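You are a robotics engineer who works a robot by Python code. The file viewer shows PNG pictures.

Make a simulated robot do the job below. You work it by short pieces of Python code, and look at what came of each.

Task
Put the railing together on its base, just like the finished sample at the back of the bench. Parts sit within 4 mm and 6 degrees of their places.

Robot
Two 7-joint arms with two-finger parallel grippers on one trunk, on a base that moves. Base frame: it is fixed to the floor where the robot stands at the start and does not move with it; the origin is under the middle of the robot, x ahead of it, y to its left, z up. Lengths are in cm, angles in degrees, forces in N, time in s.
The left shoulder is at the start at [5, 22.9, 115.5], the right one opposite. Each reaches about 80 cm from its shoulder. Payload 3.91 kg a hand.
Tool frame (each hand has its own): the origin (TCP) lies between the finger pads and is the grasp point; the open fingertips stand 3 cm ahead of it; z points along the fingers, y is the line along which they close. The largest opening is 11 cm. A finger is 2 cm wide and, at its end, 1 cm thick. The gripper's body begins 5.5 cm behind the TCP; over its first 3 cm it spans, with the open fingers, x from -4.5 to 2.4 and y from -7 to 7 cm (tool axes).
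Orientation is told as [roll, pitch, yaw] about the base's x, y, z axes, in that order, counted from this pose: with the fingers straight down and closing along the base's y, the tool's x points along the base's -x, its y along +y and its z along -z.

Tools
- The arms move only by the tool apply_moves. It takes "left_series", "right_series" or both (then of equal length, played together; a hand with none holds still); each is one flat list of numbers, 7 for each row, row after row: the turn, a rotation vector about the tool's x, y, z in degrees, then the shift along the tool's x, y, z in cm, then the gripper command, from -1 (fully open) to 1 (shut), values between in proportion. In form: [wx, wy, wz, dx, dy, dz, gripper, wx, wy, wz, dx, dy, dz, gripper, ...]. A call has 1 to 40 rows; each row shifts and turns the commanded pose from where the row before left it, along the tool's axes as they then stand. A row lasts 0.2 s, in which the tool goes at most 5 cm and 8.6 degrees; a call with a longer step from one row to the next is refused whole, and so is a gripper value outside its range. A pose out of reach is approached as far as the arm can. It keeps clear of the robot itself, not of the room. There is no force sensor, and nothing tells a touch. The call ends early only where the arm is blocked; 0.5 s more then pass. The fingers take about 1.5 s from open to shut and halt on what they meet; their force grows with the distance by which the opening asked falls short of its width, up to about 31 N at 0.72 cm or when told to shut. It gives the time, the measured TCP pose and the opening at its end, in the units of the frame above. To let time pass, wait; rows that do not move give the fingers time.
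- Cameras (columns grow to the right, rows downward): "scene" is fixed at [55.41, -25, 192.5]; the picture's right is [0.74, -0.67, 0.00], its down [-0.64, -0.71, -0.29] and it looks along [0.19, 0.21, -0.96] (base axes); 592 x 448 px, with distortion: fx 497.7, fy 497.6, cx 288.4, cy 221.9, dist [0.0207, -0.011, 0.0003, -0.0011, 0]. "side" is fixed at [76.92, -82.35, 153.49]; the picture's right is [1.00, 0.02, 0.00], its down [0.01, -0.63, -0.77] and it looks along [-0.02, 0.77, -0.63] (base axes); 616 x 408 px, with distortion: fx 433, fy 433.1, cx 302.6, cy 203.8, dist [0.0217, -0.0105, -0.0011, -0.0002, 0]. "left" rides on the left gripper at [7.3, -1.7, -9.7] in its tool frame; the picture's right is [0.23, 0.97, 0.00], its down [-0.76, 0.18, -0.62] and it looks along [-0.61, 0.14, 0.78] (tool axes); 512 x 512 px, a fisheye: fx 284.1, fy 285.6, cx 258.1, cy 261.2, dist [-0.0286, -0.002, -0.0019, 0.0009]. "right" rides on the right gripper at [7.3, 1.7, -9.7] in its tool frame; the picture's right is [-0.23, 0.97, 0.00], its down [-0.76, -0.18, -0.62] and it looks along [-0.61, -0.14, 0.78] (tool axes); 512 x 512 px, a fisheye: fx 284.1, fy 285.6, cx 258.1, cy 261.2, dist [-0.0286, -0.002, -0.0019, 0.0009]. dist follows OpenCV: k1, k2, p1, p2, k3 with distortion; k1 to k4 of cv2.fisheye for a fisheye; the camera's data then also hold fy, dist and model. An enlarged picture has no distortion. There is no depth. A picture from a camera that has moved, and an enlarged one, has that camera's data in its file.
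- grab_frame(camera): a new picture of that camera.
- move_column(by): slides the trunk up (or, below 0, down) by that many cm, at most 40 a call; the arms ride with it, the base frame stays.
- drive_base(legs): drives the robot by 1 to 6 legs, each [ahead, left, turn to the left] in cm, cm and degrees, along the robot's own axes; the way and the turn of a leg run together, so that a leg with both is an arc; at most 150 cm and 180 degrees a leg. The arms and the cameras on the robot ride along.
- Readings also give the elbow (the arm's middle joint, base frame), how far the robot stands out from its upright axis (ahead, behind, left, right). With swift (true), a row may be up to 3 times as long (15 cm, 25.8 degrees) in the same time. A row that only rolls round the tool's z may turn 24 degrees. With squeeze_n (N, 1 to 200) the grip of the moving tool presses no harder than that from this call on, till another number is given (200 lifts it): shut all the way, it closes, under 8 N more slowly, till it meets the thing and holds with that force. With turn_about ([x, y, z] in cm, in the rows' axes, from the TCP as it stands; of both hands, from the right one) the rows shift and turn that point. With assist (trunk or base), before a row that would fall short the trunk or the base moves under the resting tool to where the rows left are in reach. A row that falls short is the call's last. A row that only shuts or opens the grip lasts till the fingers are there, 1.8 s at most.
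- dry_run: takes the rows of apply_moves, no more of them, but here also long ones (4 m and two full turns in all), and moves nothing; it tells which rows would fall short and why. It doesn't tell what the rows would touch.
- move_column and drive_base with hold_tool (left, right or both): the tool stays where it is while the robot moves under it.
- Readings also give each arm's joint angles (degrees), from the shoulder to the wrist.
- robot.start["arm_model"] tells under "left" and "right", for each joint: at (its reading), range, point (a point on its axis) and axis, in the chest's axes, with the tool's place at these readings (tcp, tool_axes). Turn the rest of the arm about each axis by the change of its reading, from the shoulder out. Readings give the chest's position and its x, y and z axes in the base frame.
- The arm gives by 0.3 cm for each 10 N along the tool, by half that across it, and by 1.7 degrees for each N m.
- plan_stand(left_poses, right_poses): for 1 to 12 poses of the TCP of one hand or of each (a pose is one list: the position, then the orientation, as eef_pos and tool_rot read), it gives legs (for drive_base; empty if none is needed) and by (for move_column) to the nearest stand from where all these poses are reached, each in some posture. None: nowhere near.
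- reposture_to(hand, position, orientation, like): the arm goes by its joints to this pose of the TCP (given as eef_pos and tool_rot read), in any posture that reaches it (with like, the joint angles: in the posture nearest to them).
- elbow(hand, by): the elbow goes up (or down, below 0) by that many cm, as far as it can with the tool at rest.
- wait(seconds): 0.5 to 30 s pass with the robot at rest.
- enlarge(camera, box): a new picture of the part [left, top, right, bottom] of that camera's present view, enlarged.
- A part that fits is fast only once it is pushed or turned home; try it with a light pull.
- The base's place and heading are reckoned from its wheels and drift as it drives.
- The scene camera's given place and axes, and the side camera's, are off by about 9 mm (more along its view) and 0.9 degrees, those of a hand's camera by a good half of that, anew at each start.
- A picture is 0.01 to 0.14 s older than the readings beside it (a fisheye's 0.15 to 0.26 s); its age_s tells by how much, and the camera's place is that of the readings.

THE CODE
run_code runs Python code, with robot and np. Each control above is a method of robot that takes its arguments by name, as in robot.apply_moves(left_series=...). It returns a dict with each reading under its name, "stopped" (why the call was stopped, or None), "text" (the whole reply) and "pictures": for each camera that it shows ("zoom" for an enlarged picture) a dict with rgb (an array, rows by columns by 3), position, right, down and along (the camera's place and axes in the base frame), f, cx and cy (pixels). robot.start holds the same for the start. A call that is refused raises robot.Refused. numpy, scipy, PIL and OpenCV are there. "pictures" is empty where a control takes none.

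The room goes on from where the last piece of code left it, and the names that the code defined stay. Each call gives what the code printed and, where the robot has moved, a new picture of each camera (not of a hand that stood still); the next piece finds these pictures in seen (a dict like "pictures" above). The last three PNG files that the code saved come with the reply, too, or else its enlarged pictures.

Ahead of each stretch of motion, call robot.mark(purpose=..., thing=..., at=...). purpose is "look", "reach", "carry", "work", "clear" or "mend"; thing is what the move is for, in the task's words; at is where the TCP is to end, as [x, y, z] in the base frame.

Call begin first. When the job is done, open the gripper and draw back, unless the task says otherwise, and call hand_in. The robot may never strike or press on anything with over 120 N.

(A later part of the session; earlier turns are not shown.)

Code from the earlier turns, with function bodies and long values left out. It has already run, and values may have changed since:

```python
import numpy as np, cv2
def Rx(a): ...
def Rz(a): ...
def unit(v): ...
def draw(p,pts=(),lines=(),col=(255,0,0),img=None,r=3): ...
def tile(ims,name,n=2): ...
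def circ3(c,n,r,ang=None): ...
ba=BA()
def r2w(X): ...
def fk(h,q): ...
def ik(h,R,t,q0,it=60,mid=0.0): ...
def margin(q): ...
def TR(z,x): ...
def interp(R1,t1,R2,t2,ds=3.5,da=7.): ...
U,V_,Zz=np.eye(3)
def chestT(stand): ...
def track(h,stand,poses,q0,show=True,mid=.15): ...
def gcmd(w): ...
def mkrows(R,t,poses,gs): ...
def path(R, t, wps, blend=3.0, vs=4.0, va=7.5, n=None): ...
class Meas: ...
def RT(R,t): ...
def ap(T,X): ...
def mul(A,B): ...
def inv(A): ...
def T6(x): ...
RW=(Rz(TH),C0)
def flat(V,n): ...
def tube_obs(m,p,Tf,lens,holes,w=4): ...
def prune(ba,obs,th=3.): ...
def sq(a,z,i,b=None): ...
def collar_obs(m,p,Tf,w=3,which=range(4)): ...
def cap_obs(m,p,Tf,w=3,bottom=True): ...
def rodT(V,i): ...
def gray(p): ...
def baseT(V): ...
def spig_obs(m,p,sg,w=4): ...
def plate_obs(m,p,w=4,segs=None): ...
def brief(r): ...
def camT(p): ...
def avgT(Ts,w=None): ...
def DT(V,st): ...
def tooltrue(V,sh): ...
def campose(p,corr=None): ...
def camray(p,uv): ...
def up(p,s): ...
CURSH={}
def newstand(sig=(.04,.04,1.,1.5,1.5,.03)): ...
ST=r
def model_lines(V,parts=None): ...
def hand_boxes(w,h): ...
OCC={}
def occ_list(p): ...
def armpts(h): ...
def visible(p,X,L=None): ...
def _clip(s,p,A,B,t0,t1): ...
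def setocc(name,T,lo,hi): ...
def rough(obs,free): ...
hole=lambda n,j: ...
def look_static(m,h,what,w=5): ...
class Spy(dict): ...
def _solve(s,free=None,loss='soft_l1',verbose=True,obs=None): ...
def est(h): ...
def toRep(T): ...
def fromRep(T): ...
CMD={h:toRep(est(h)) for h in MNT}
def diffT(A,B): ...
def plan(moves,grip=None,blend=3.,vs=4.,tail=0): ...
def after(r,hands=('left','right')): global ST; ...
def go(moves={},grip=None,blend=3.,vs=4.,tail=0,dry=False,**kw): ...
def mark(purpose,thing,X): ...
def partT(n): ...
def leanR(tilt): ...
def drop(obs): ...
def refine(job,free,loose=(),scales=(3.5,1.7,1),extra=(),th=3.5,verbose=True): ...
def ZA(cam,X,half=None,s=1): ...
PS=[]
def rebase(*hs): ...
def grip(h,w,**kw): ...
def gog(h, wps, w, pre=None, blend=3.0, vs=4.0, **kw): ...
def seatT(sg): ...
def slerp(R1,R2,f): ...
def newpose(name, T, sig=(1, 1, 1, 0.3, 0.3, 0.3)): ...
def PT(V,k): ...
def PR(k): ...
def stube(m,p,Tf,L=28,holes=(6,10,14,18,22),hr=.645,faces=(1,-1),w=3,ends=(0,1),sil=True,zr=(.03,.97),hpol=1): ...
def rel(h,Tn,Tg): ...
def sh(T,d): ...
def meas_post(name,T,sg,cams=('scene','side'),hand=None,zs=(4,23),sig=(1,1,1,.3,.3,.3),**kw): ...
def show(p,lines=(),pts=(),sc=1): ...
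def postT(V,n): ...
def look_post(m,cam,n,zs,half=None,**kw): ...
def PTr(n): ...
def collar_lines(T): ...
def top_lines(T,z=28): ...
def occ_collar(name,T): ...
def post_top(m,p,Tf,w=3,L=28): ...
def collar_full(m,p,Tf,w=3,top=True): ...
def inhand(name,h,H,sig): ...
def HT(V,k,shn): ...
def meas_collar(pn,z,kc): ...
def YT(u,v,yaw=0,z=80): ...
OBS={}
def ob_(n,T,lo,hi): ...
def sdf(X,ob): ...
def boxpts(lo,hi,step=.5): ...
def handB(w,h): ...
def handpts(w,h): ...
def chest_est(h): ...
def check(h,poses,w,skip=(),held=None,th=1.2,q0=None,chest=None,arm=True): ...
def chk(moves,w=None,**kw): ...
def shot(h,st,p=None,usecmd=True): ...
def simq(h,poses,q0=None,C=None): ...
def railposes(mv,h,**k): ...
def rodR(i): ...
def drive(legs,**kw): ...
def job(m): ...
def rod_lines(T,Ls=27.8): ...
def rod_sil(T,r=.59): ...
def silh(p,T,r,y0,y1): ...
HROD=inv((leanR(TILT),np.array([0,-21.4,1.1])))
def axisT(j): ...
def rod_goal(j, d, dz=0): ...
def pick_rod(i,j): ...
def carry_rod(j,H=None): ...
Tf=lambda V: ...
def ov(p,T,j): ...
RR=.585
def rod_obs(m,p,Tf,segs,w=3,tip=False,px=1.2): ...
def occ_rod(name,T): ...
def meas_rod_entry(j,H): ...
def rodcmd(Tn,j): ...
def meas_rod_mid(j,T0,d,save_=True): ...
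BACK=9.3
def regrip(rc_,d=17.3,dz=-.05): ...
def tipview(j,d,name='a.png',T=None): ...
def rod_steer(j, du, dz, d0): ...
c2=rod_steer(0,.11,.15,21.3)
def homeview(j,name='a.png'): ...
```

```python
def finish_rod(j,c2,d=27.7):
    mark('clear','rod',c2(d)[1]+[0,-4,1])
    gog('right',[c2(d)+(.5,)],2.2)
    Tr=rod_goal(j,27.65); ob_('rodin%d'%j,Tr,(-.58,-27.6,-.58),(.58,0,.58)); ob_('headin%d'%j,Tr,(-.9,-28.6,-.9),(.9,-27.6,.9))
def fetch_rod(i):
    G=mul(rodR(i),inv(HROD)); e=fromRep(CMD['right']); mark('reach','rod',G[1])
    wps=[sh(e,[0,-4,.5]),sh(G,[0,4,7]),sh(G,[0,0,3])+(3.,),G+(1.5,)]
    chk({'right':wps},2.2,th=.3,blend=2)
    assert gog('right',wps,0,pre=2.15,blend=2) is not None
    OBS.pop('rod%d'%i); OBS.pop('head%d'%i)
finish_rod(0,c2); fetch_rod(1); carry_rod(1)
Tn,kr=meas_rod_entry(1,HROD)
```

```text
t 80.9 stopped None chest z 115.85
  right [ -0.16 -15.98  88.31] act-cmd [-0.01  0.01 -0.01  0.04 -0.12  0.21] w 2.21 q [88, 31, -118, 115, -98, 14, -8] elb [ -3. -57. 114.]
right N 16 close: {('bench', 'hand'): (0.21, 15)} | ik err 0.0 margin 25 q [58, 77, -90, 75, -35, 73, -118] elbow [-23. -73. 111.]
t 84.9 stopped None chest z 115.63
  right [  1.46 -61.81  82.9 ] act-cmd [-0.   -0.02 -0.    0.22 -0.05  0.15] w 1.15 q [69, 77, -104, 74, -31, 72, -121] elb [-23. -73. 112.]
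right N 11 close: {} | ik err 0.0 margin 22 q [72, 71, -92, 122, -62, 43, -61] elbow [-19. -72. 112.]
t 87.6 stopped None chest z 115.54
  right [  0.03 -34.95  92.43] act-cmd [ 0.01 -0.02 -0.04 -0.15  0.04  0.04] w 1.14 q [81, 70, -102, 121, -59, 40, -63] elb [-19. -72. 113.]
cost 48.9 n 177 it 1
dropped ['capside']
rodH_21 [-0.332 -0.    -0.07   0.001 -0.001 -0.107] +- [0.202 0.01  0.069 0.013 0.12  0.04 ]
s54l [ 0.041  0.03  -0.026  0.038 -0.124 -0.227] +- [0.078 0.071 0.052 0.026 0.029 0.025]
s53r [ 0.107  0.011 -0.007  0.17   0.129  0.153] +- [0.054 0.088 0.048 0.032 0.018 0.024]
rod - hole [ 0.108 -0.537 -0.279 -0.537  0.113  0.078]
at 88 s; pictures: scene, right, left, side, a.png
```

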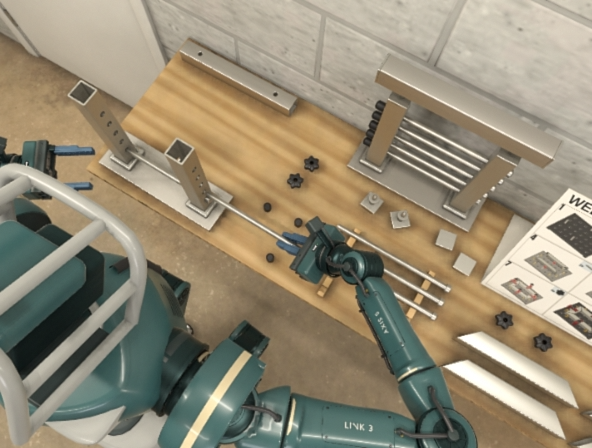

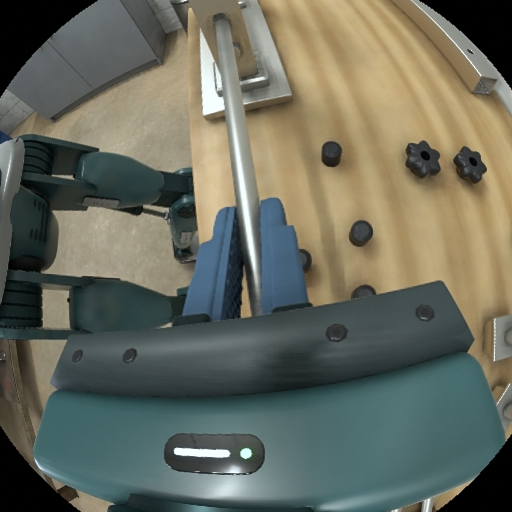

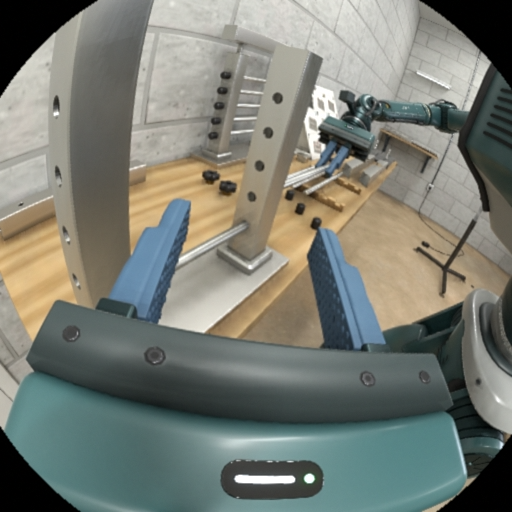

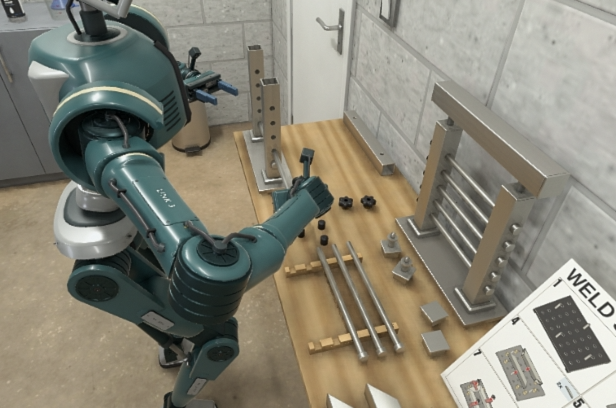

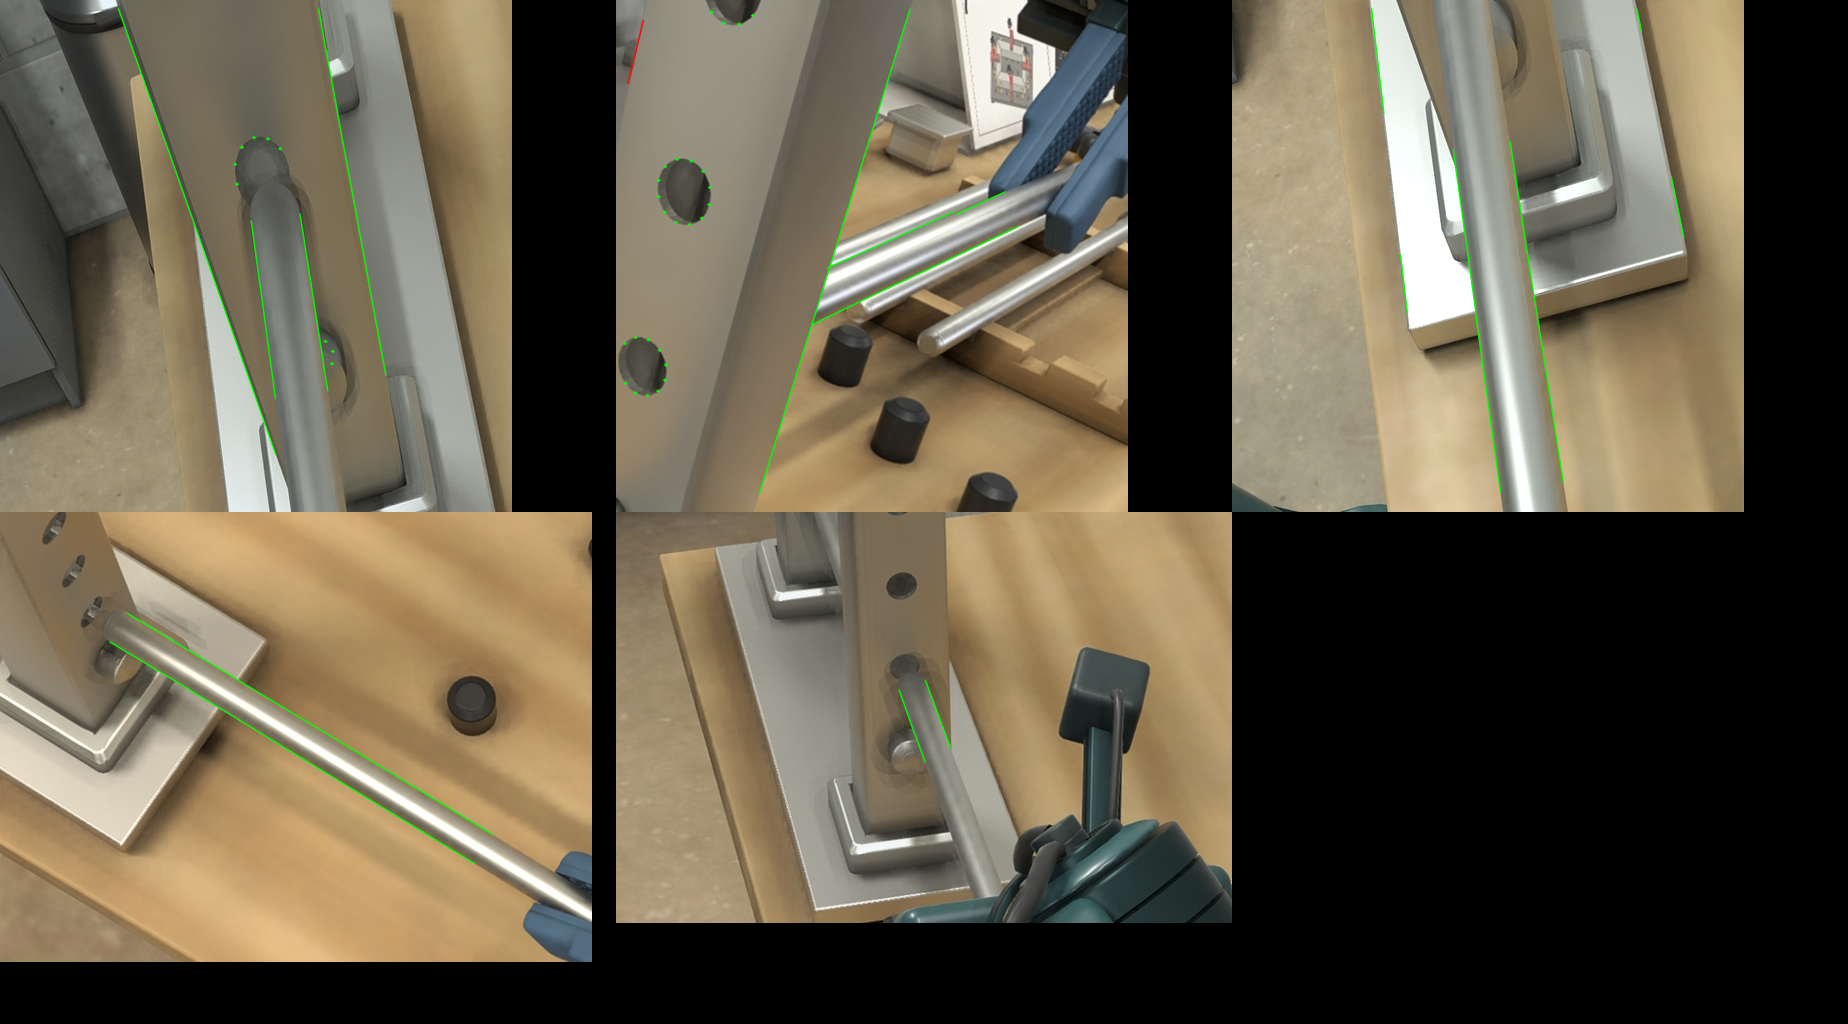

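```python
def tilt(n):
    import io,contextlib
    with contextlib.redirect_stdout(io.StringIO()):
        k,m=meas_post(n,PTr(n),1 if n=='PL' else -1,zs=(23,),ends=(1,),zr=(.5,.97),sig=(1,1,.5,.03,.03,.02),holes=(18,22)); drop(m.new)
    d=diffT(PTr(n),PR(k)); print(n,'tilt',d[3:].round(2)); return np.hypot(d[3],d[4])
def feed_rod(j,Tn):
    rc_=rodcmd(Tn,j); mark('work','rod',rc_(27.7-BACK)[1])
    go({'right':[rc_(-.35)+(.3,),rc_(1.0)+(.5,)]},blend=.1)
    assert tilt('PR')<.3
    gog('right',[rc_(3.2)+(1.2,),rc_(4.4)+(.7,),rc_(17.3)+(2.5,)],2.7,blend=.2)
    assert tilt('PR')<.3
    gog('right',[rc_(17.3-BACK,-.08)+(3.,)],0)
    go({'right':[rc_(21.3-BACK,-.1)+(1.5,)]})
    tilt('PR'); Tm=meas_rod_mid(j,rod_goal(j,21.3),21.3); tipview(j,21.3,'b.png')
feed_rod(1,Tn)
```

```text
t 88.9 stopped None chest z 115.54
  right [ -0.11 -33.46  92.52] act-cmd [ 0.01 -0.06 -0.02 -0.   -0.04  0.08] w 1.14 q [81, 68, -102, 122, -60, 38, -60] elb [-18. -71. 113.]
PR tilt [ 0.01  0.01 -0.26]
t 91.6 stopped None chest z 115.71
  right [ -0.11 -17.11  92.54] act-cmd [ 0.04 -0.   -0.    0.04 -0.05  0.06] w 2.74 q [90, 36, -112, 119, -90, 21, -14] elb [ -5. -60. 115.]
PR tilt [ 0.02 -0.01 -0.22]
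t 93.5 stopped None chest z 115.17
  right [ -0.1  -26.39  92.43] act-cmd [ 0.04  0.02 -0.03  0.02 -0.05  0.07] w 1.69 q [86, 55, -108, 123, -71, 29, -42] elb [-12. -67. 113.]
t 94.6 stopped None chest z 115.19
  right [ -0.14 -22.42  92.44] act-cmd [-0.   -0.01 -0.    0.04  0.    0.03] w 1.67 q [90, 47, -112, 122, -78, 23, -31] elb [ -8. -64. 115.]
PR tilt [ 0.01  0.   -0.24]
cost 87.1 n 210 it 0
post shift [ 0.014 -0.011  0.003 -0.025 -0.013 -0.112] left [ 0.053 -0.022  0.078  0.048 -0.125 -0.208]
rod - axis [-0.061  0.    -0.012  0.048  0.    -0.108] sd [0.42  0.01  0.203 0.035 0.3   0.094]
at 95 s; pictures: scene, right, side, a.png, b.png
```

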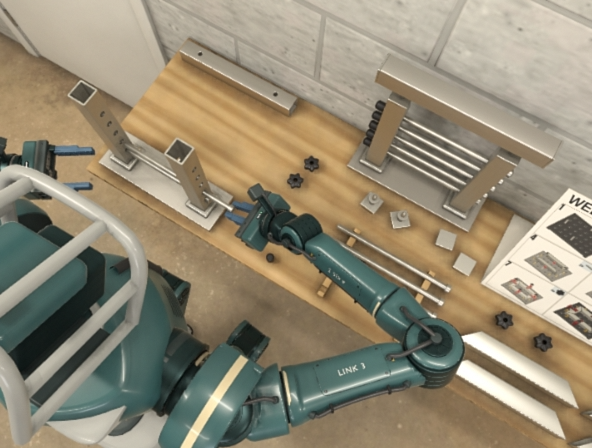

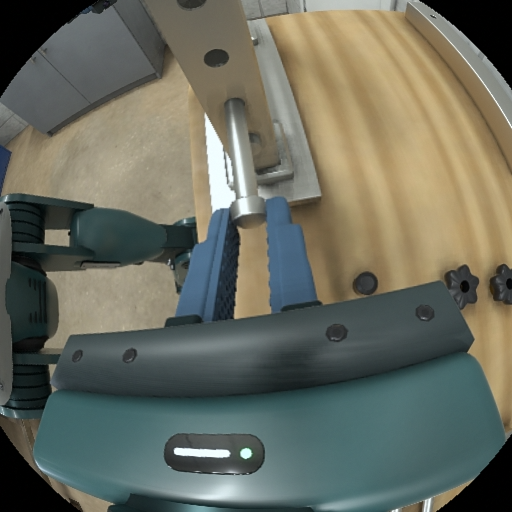

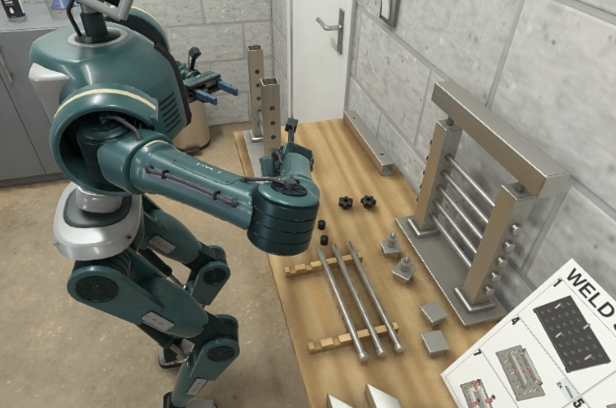

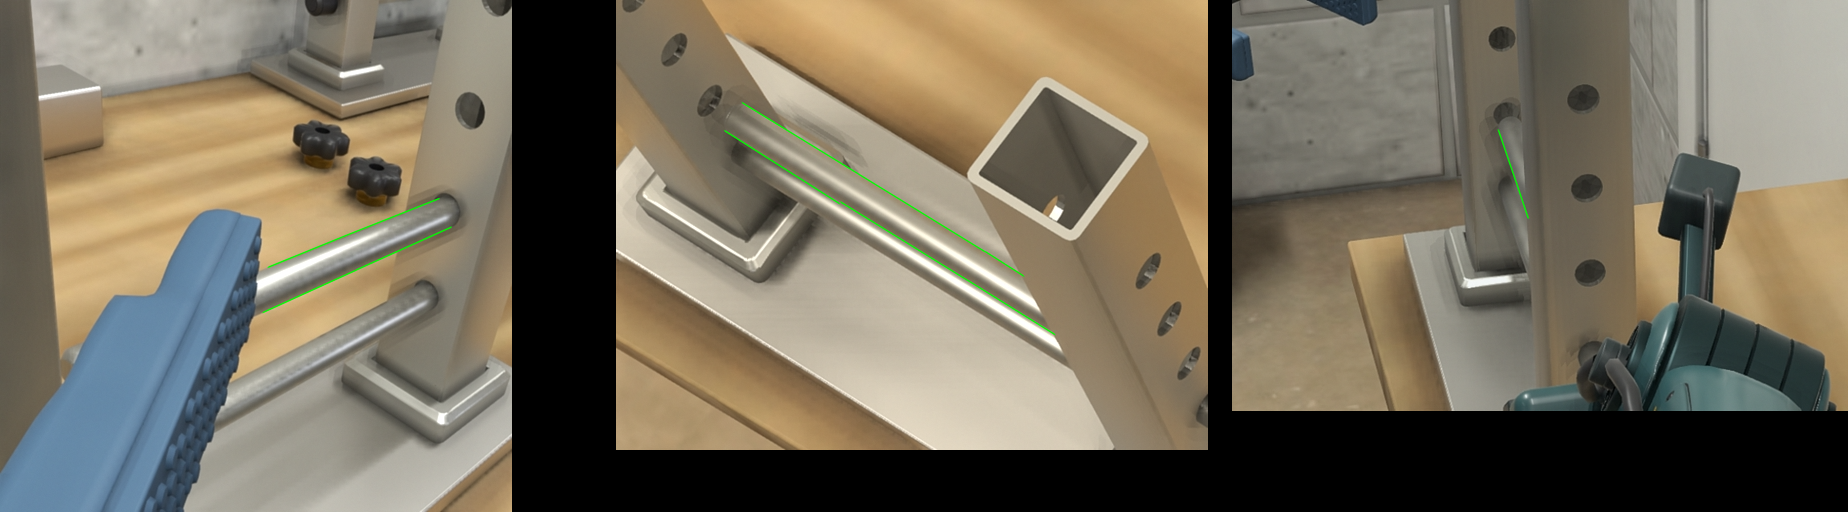

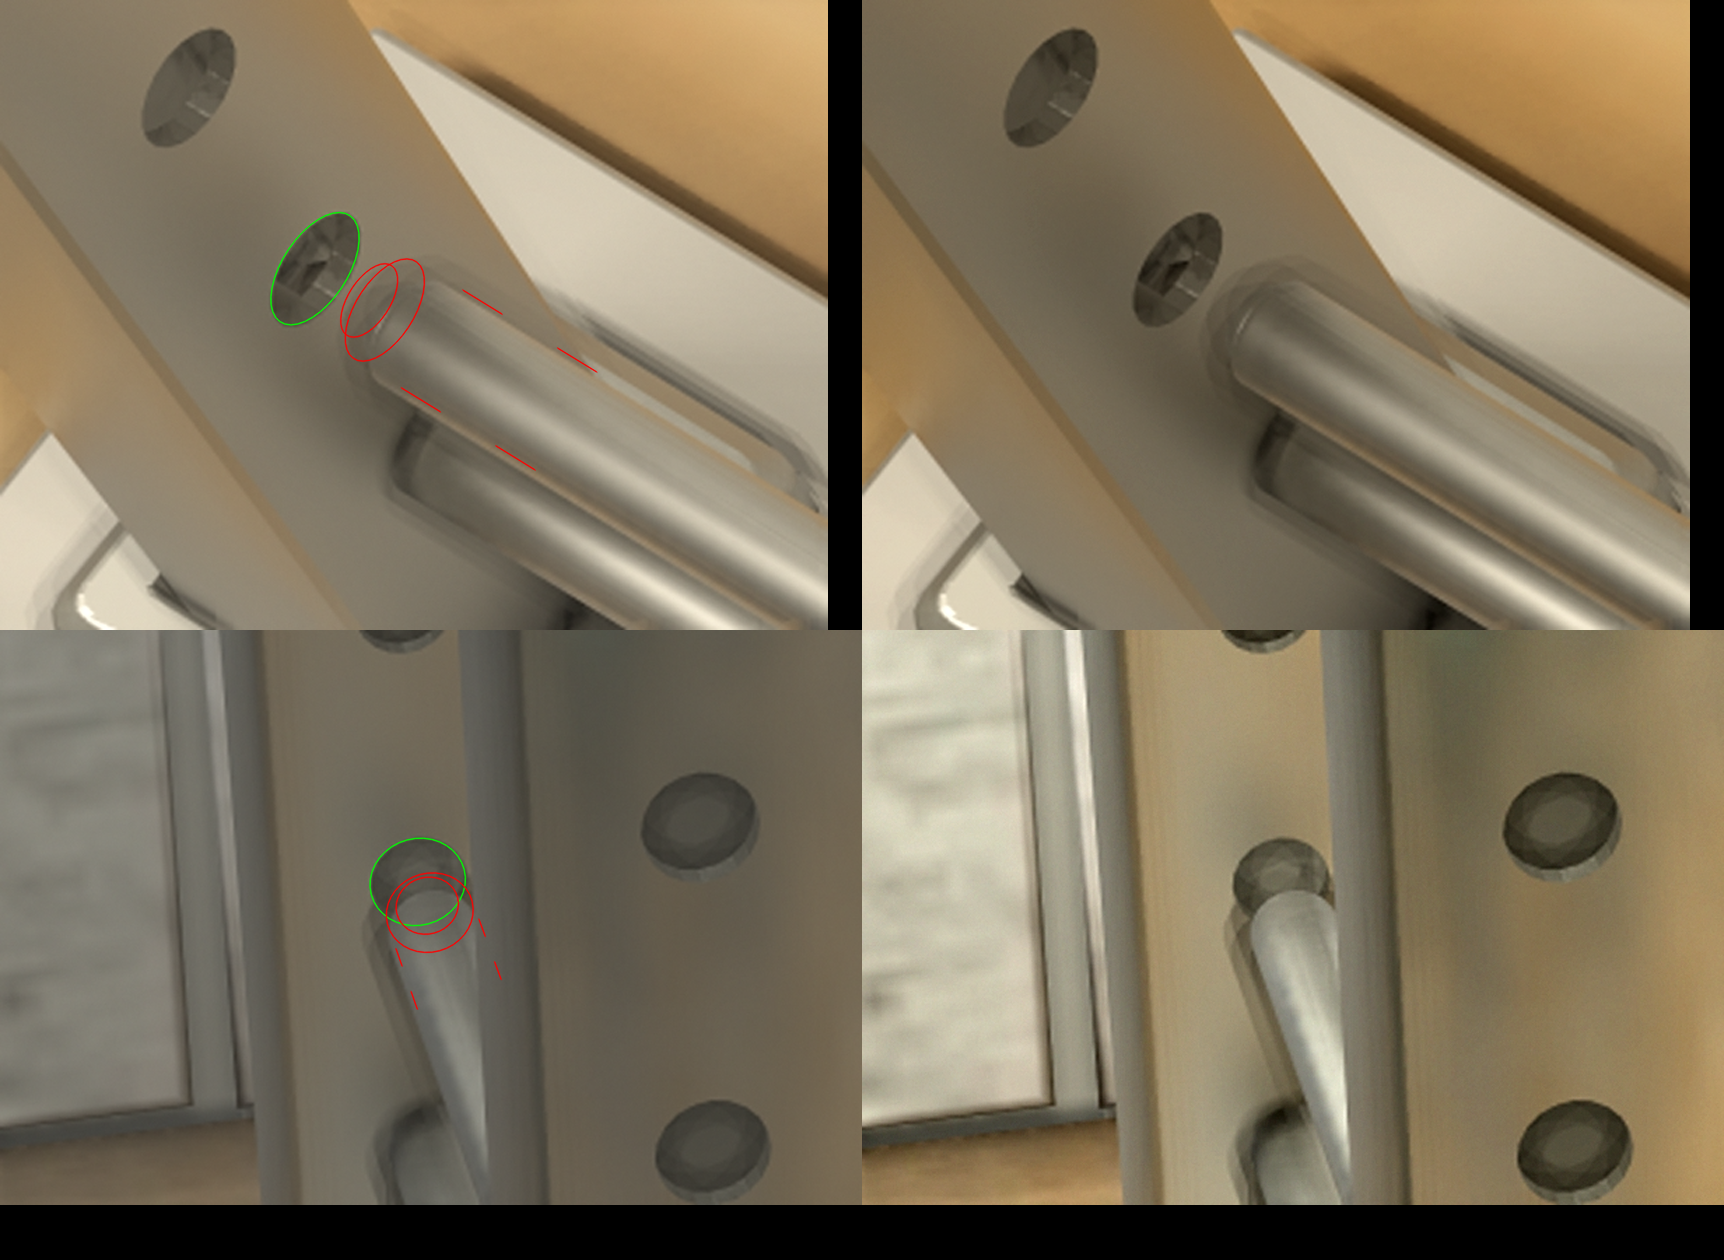

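```python
def rod_home(j,du,dz,d=27.6):
    c2=rod_steer(j,du,dz,21.3)
    go({'right':[c2(21.7)+(.25,),c2(23.0)+(.4,)]},blend=.1)
    assert tilt('PL')<.3
    go({'right':[c2(25.3)+(1.2,),c2(26.4)+(.6,),c2(d)+(.8,)]},blend=.1)
    tilt('PL'); tilt('PR'); T=mul(RW,rod_goal(j,27.65)); shot('left',ST,usecmd=False)
    tile([ZA('right',ap(T,[0,-27.6,0]),40)['rgb'],ZA('scene',ap(T,[0,-27.6,0]),16)['rgb'],ZA('left',ap(T,[0,-.5,0]),50)['rgb']],'a.png',3)
    return c2
c2=rod_home(1,.04,.08,27.7)
```

```text
t 96.2 stopped None chest z 115.19
  right [ -0.16 -20.74  92.37] act-cmd [ 0.01 -0.03 -0.02 -0.09  0.01  0.09] w 1.67 q [91, 43, -113, 122, -81, 22, -25] elb [ -7. -63. 115.]
PL tilt [-0.02 -0.01  0.01]
t 97.9 stopped None chest z 115.19
  right [ -0.13 -16.03  92.38] act-cmd [ 0.05 -0.02 -0.01 -0.09 -0.09  0.09] w 1.67 q [92, 33, -114, 118, -92, 19, -10] elb [ -4. -59. 115.]
PL tilt [-0.02 -0.02  0.01]
PR tilt [ 0.02 -0.01 -0.18]
at 98 s; pictures: scene, right, side, a.png
```

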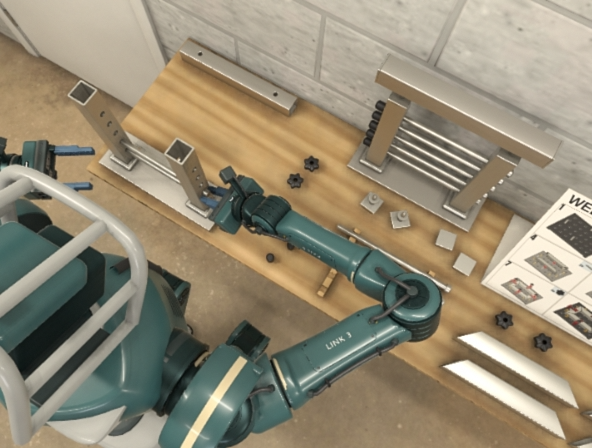

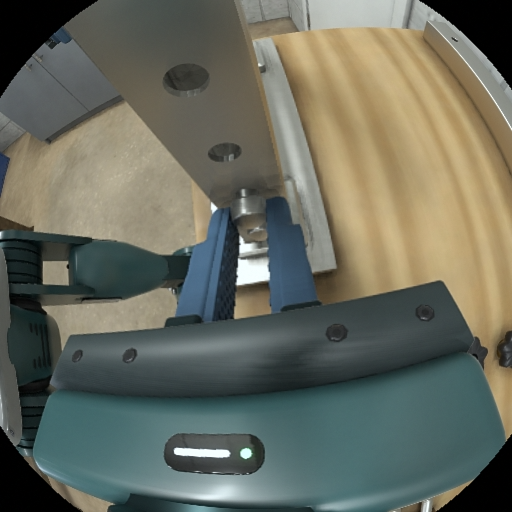

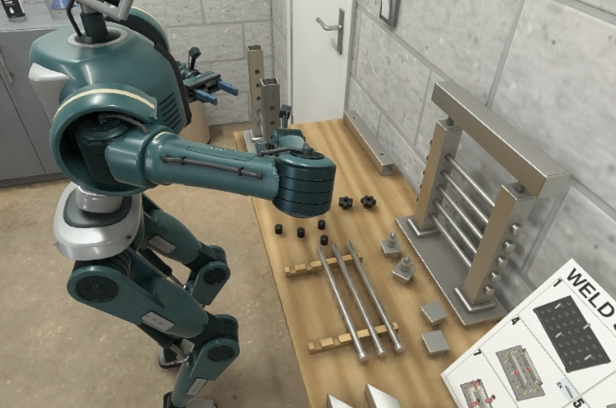

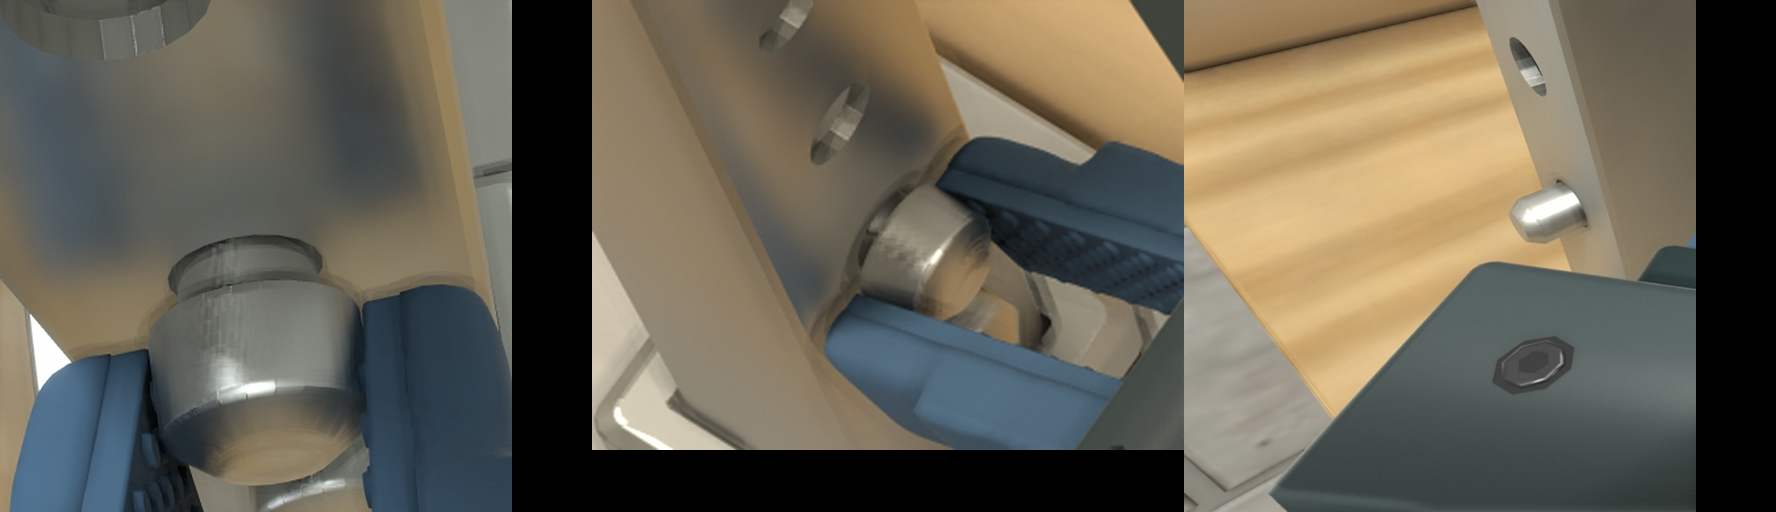

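```python
go({'right':[c2(28.1)+(.4,)]}); tilt('PR')
T=mul(RW,rod_goal(1,27.65)); tile([ZA('right',ap(T,[0,-27.6,0]),40)['rgb'],ZA('scene',ap(T,[0,-27.6,0]),16)['rgb']],'a.png',3)
```

```text
t 98.6 stopped None chest z 115.24
  right [ -0.12 -15.69  92.36] act-cmd [ 0.06 -0.08 -0.04 -0.01 -0.14  0.09] w 1.67 q [92, 33, -113, 118, -92, 19, -10] elb [ -4. -58. 115.]
PR tilt [ 0.01 -0.01 -0.12]
at 99 s; pictures: scene, left, side, a.png
```

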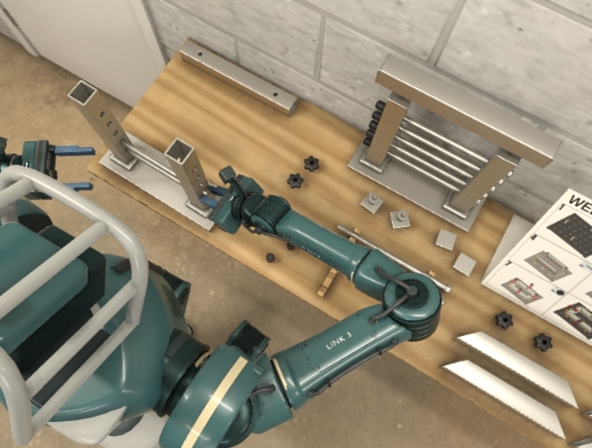

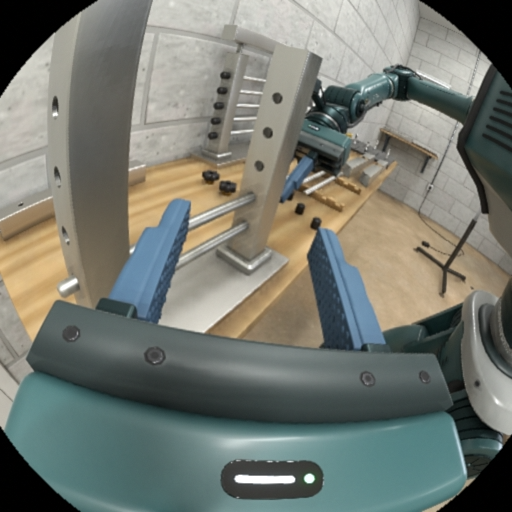

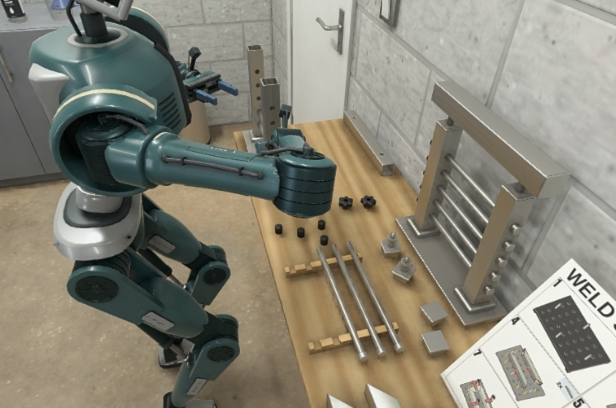

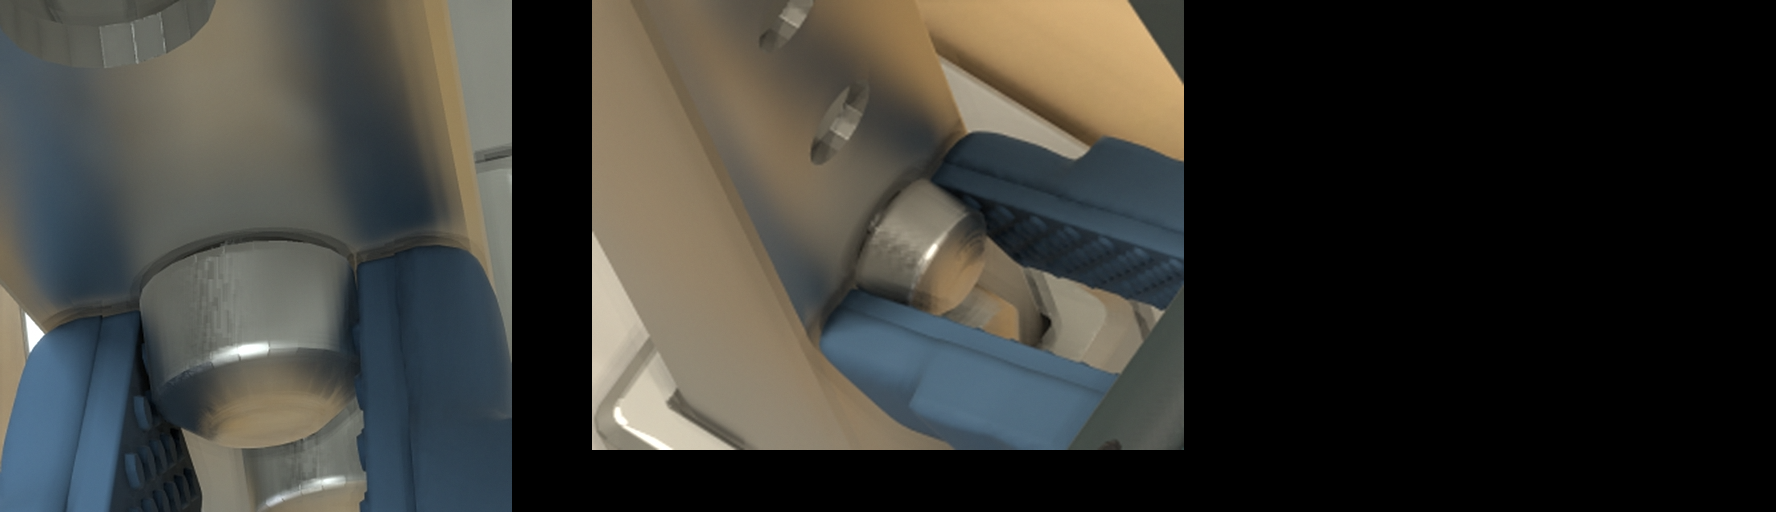

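```python
def meas_rod_entry(j,H):
    shot('left',ST,usecmd=False); sl,sr=CURSH['left'],CURSH['right']
    kr=inhand('rodH','right',H,(.5,.01,.25,.05,.2,.12)); Tf=lambda V:HT(V,kr,sr); T=Tf(ba.v); hs=tuple(6+4*i for i in range(j,5))
    def job(m):
        setocc('rod',Tf(ba.v),(-.62,-28,-.62),(.62,.0,.62)); PS[:]=[]
        p1=ZA('right',ap(T,[0,-1,0]),40); stube(m,p1,lambda V:postT(V,'PR'),ends=(),zr=(.08,.97),holes=hs)
        p2=ZA('left',ap(T,[0,-6,0]),43); stube(m,p2,lambda V:postT(V,'PR'),ends=(),zr=(.08,.97),holes=hs); look_post(m,'left','PR',[22],50,ends=(1,),holes=hs); look_post(m,'left','PL',[20],70,ends=(1,),holes=())
        for c in ['C4','C3']: look_static(m,'right',[c],3)
        p5=ZA('right',ap(T,[0,-12,0]),60); plate_obs(m,ZA('right',r2w([0,-14,81]),50),3)
        OCC.pop('rod')
        rod_obs(m,p1,Tf,[(-.5,-2.5),(-2.5,-6)]); rod_obs(m,p2,Tf,[(-3,-8),(-8,-13),(-13,-17)]); rod_obs(m,p5,Tf,[(-8,-12),(-12,-16)])
        p3=ZA('scene',ap(T,[0,-8,0])); rod_obs(m,p3,Tf,[(-.5,-4),(-4,-10),(-10,-16)],w=2)
        p4=ZA('side',ap(T,[0,-3,0])); rod_obs(m,p4,Tf,[(-.5,-4),(-4,-9)],w=2)
        X=circ3([0,0,0],Tf(ba.v)[0][:,1],1,np.arange(0,360,10)); a0=10*X[:,2].argmax()
        for p,w in [(p1,7),(p4,3)]: m.circ(p,lambda V:(ap(Tf(V),[0,-.3,0]),Tf(V)[0][:,1],RR),'tip',w=w,ang=a0+np.arange(-45,46,15),px=2,pol=-1)
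        PS.extend([p1,p2,p5,p3,p4])
    m=refine(job,[kr,sl,sr],scales=(1.6,1)); ba.show(kr,sl,sr); tile([m.img(p) for p in PS],'a.png',3)
    Tn=mul(inv(RW),Tf(ba.v)); print('rod - hole',diffT(rod_goal(j,0),Tn)); drop(m.new); return Tn,kr
finish_rod(1,c2,28.2); fetch_rod(2); carry_rod(2)
Tn,kr=meas_rod_entry(2,HROD)
```

```text
t 99.5 stopped None chest z 115.23
  right [ -0.17 -15.98  92.4 ] act-cmd [ 0.01 -0.47  0.01 -0.36 -0.01  0.1 ] w 2.25 q [92, 33, -113, 118, -93, 20, -9] elb [ -4. -59. 115.]
right N 16 close: {('bench', 'hand'): (0.21, 15)} | ik err 0.0 margin 22 q [60, 72, -88, 68, -37, 76, -116] elbow [-21. -72. 109.]
t 103.6 stopped None chest z 115.37
  right [  5.08 -61.71  82.88] act-cmd [-0.05 -0.   -0.02 -0.08  0.11  0.03] w 1.16 q [68, 72, -100, 67, -32, 75, -119] elb [-20. -72. 111.]
right N 11 close: {} | ik err 0.0 margin 20 q [77, 72, -89, 124, -60, 47, -56] elbow [-20. -72. 113.]
t 106.1 stopped None chest z 115.6
  right [  0.03 -34.97  96.45] act-cmd [ 0.01 -0.04 -0.02 -0.14  0.1   0.03] w 1.13 q [84, 72, -97, 124, -58, 45, -57] elb [-19. -72. 114.]
cost 122.7 n 183 it 4
dropped ['capside']
rodH_31 [ 0.157 -0.     0.117 -0.038 -0.234 -0.069] +- [0.195 0.01  0.069 0.013 0.077 0.038]
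s67l [-0.025 -0.003 -0.005  0.127 -0.185 -0.102] +- [0.082 0.074 0.062 0.027 0.031 0.031]
s66r [-0.052 -0.07  -0.007  0.053  0.004 -0.118] +- [0.048 0.089 0.044 0.036 0.019 0.025]
rod - hole [ 0.009 -1.126 -0.107 -0.113  0.099  0.12 ]
at 106 s; pictures: scene, right, side, a.png
```

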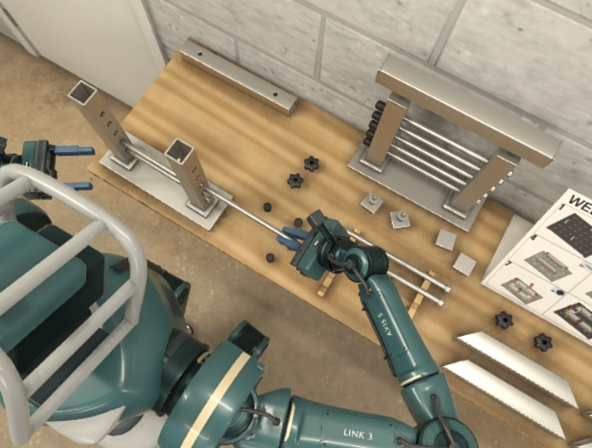

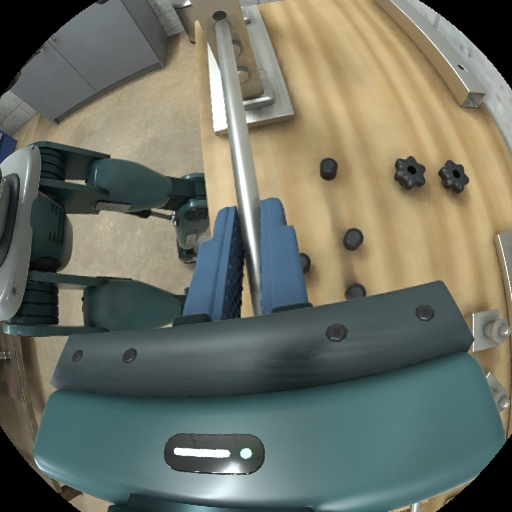

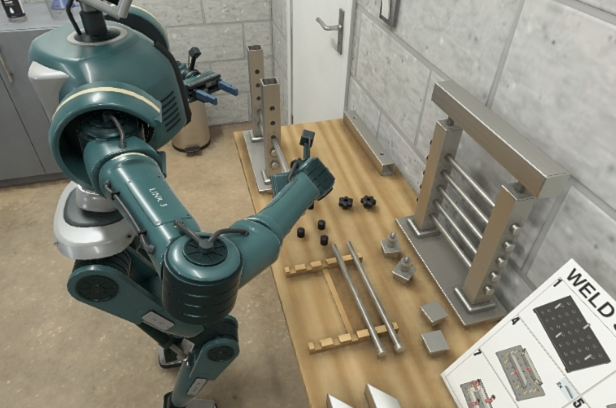

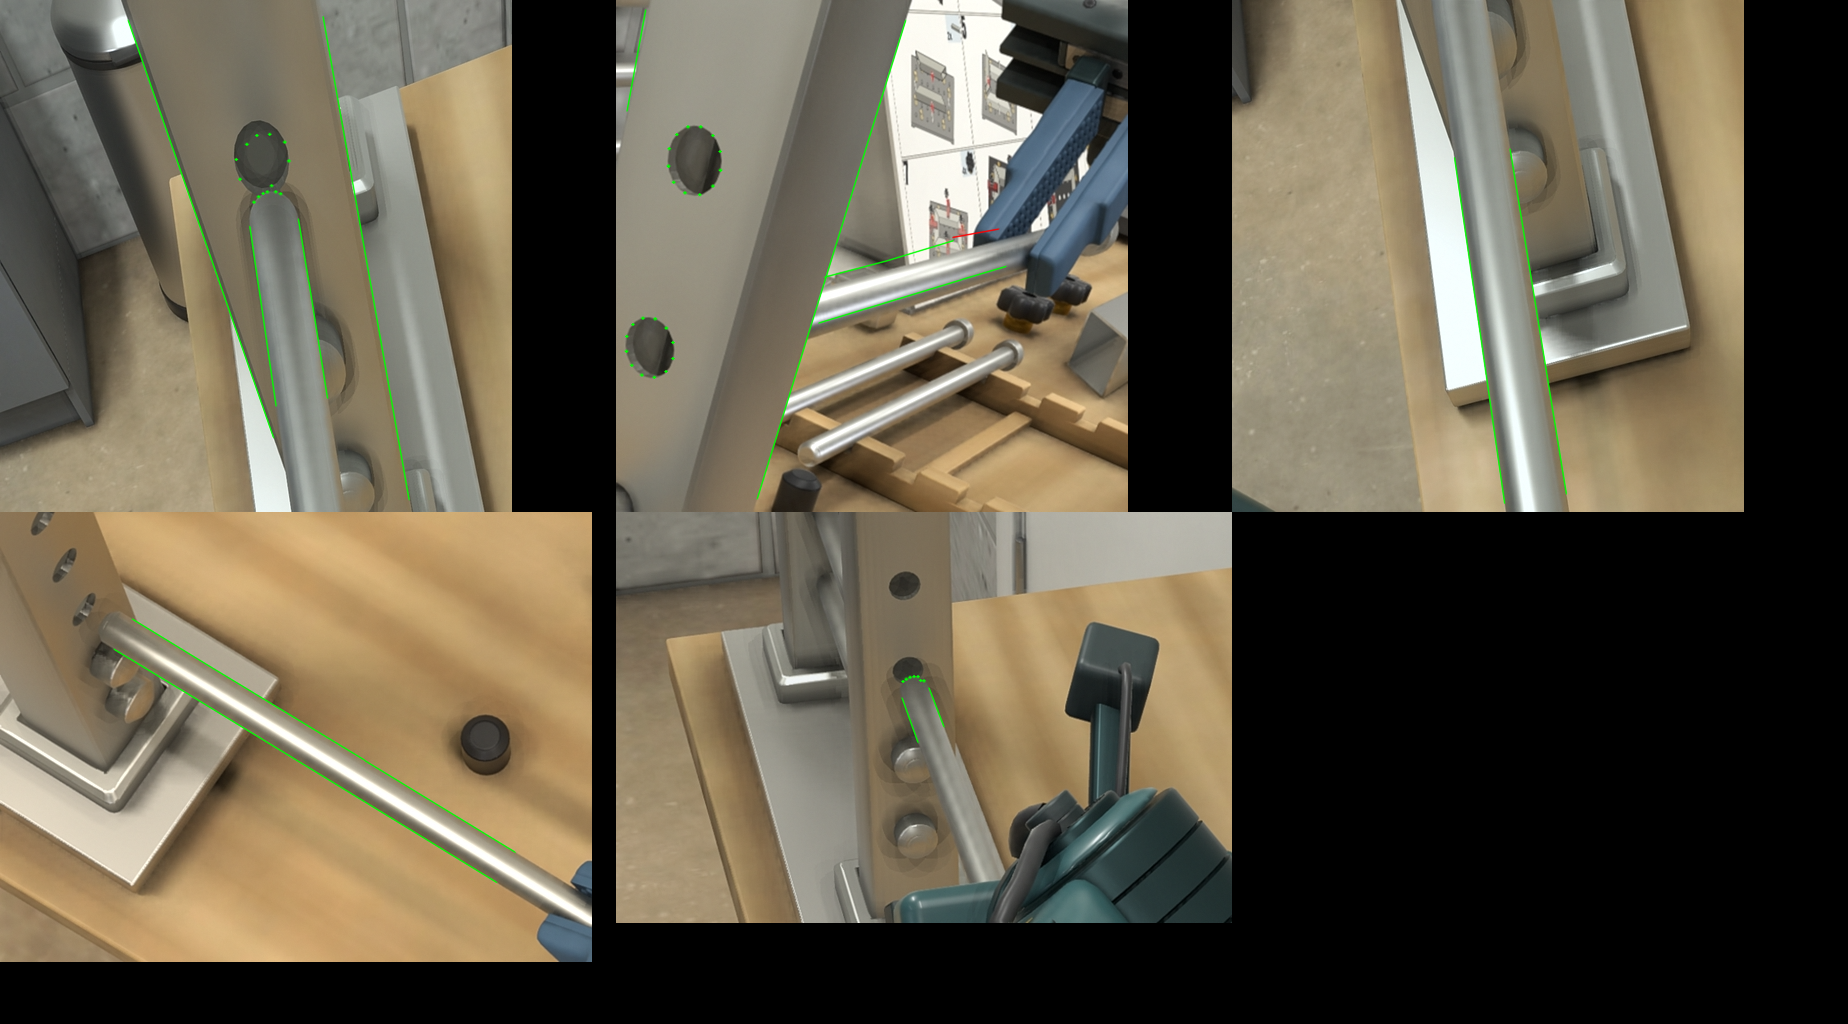

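```python
import inspect
def meas_rod_entry(j,H,newshot=True):
    if newshot: shot('left',ST,usecmd=False)
    sl,sr=CURSH['left'],CURSH['right']; hs=tuple(6+4*i for i in range(j,5))
    kr=inhand('rodH','right',H,(.6,.01,.25,.05,.2,.12)); Tf=lambda V:HT(V,kr,sr); T=Tf(ba.v)
    def env(m):
        setocc('rod',Tf(ba.v),(-.62,-28,-.62),(.62,.0,.62))
        p1=ZA('right',ap(T,[0,-1,0]),40); stube(m,p1,lambda V:postT(V,'PR'),ends=(),zr=(.08,.97),holes=hs)
        p2=ZA('left',ap(T,[0,-6,0]),43); stube(m,p2,lambda V:postT(V,'PR'),ends=(),zr=(.08,.97),holes=hs); look_post(m,'left','PR',[22],50,ends=(1,),holes=hs); look_post(m,'left','PL',[20],70,ends=(1,),holes=())
        ps=[look_static(m,'right',[c],3)[0] for c in ['C4','C3']]
        plate_obs(m,ZA('right',r2w([0,-14,81]),50),3); OCC.pop('rod'); PS[:]=[p1,p2,ps[0]]
    m0=refine(env,[sl,sr],[sl,sr],scales=(4,2,1)); p1,p2,p6=PS
    def job(m):
        p5=ZA('right',ap(T,[0,-12,0]),60)
        rod_obs(m,p1,Tf,[(-.5,-2.5),(-2.5,-6)]); rod_obs(m,p5,Tf,[(-8,-12),(-12,-16)])
        p3=ZA('scene',ap(T,[0,-8,0])); rod_obs(m,p3,Tf,[(-.5,-4),(-4,-10),(-10,-16)],w=2)
        p4=ZA('side',ap(T,[0,-3,0])); rod_obs(m,p4,Tf,[(-.5,-4),(-4,-9)],w=2)
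        rod_obs(m,p2,Tf,[(-3,-9),(-9,-17)],w=4)
        X=circ3([0,0,0],Tf(ba.v)[0][:,1],1,np.arange(0,360,10)); a0=10*X[:,2].argmax()
        for p,w in [(p1,7),(p4,3)]: m.circ(p,lambda V:(ap(Tf(V),[0,-.3,0]),Tf(V)[0][:,1],RR),'tip',w=w,ang=a0+np.arange(-45,46,15),px=2,pol=-1)
        PS[:]=[p1,p2,p5,p3,p4,p6]
    m=refine(job,[kr,sl,sr],[sl,sr],scales=(1.8,1.2,1),extra=m0.new); ba.show(kr,sl,sr); tile([m.img(p) for p in PS],'a.png',3)
    Tn=mul(inv(RW),Tf(ba.v)); print('rod - hole',diffT(rod_goal(j,0),Tn),'hand-cmd',diffT(fromRep(CMD['right']),est('right'))); drop(m.new+m0.new); return Tn,kr
Tn,kr=meas_rod_entry(2,HROD,False)
```

```text
cost 44.0 n 127 it 0
cost 80.0 n 181 it 0
rodH_32 [ 0.502 -0.     0.062 -0.03  -0.224 -0.018] +- [0.247 0.01  0.071 0.013 0.085 0.041]
s67l [-0.167 -0.073  0.     0.165 -0.247 -0.183] +- [0.142 0.108 0.077 0.039 0.053 0.033]
s66r [ 0.035 -0.359 -0.025 -0.008  0.044 -0.164] +- [0.054 0.174 0.048 0.067 0.022 0.024]
rod - hole [ 0.027 -1.197 -0.18  -0.056  0.142  0.143] hand-cmd [ 0.088 -0.261  0.045 -0.558  0.14   0.081]
at 106 s; pictures: a.png
```

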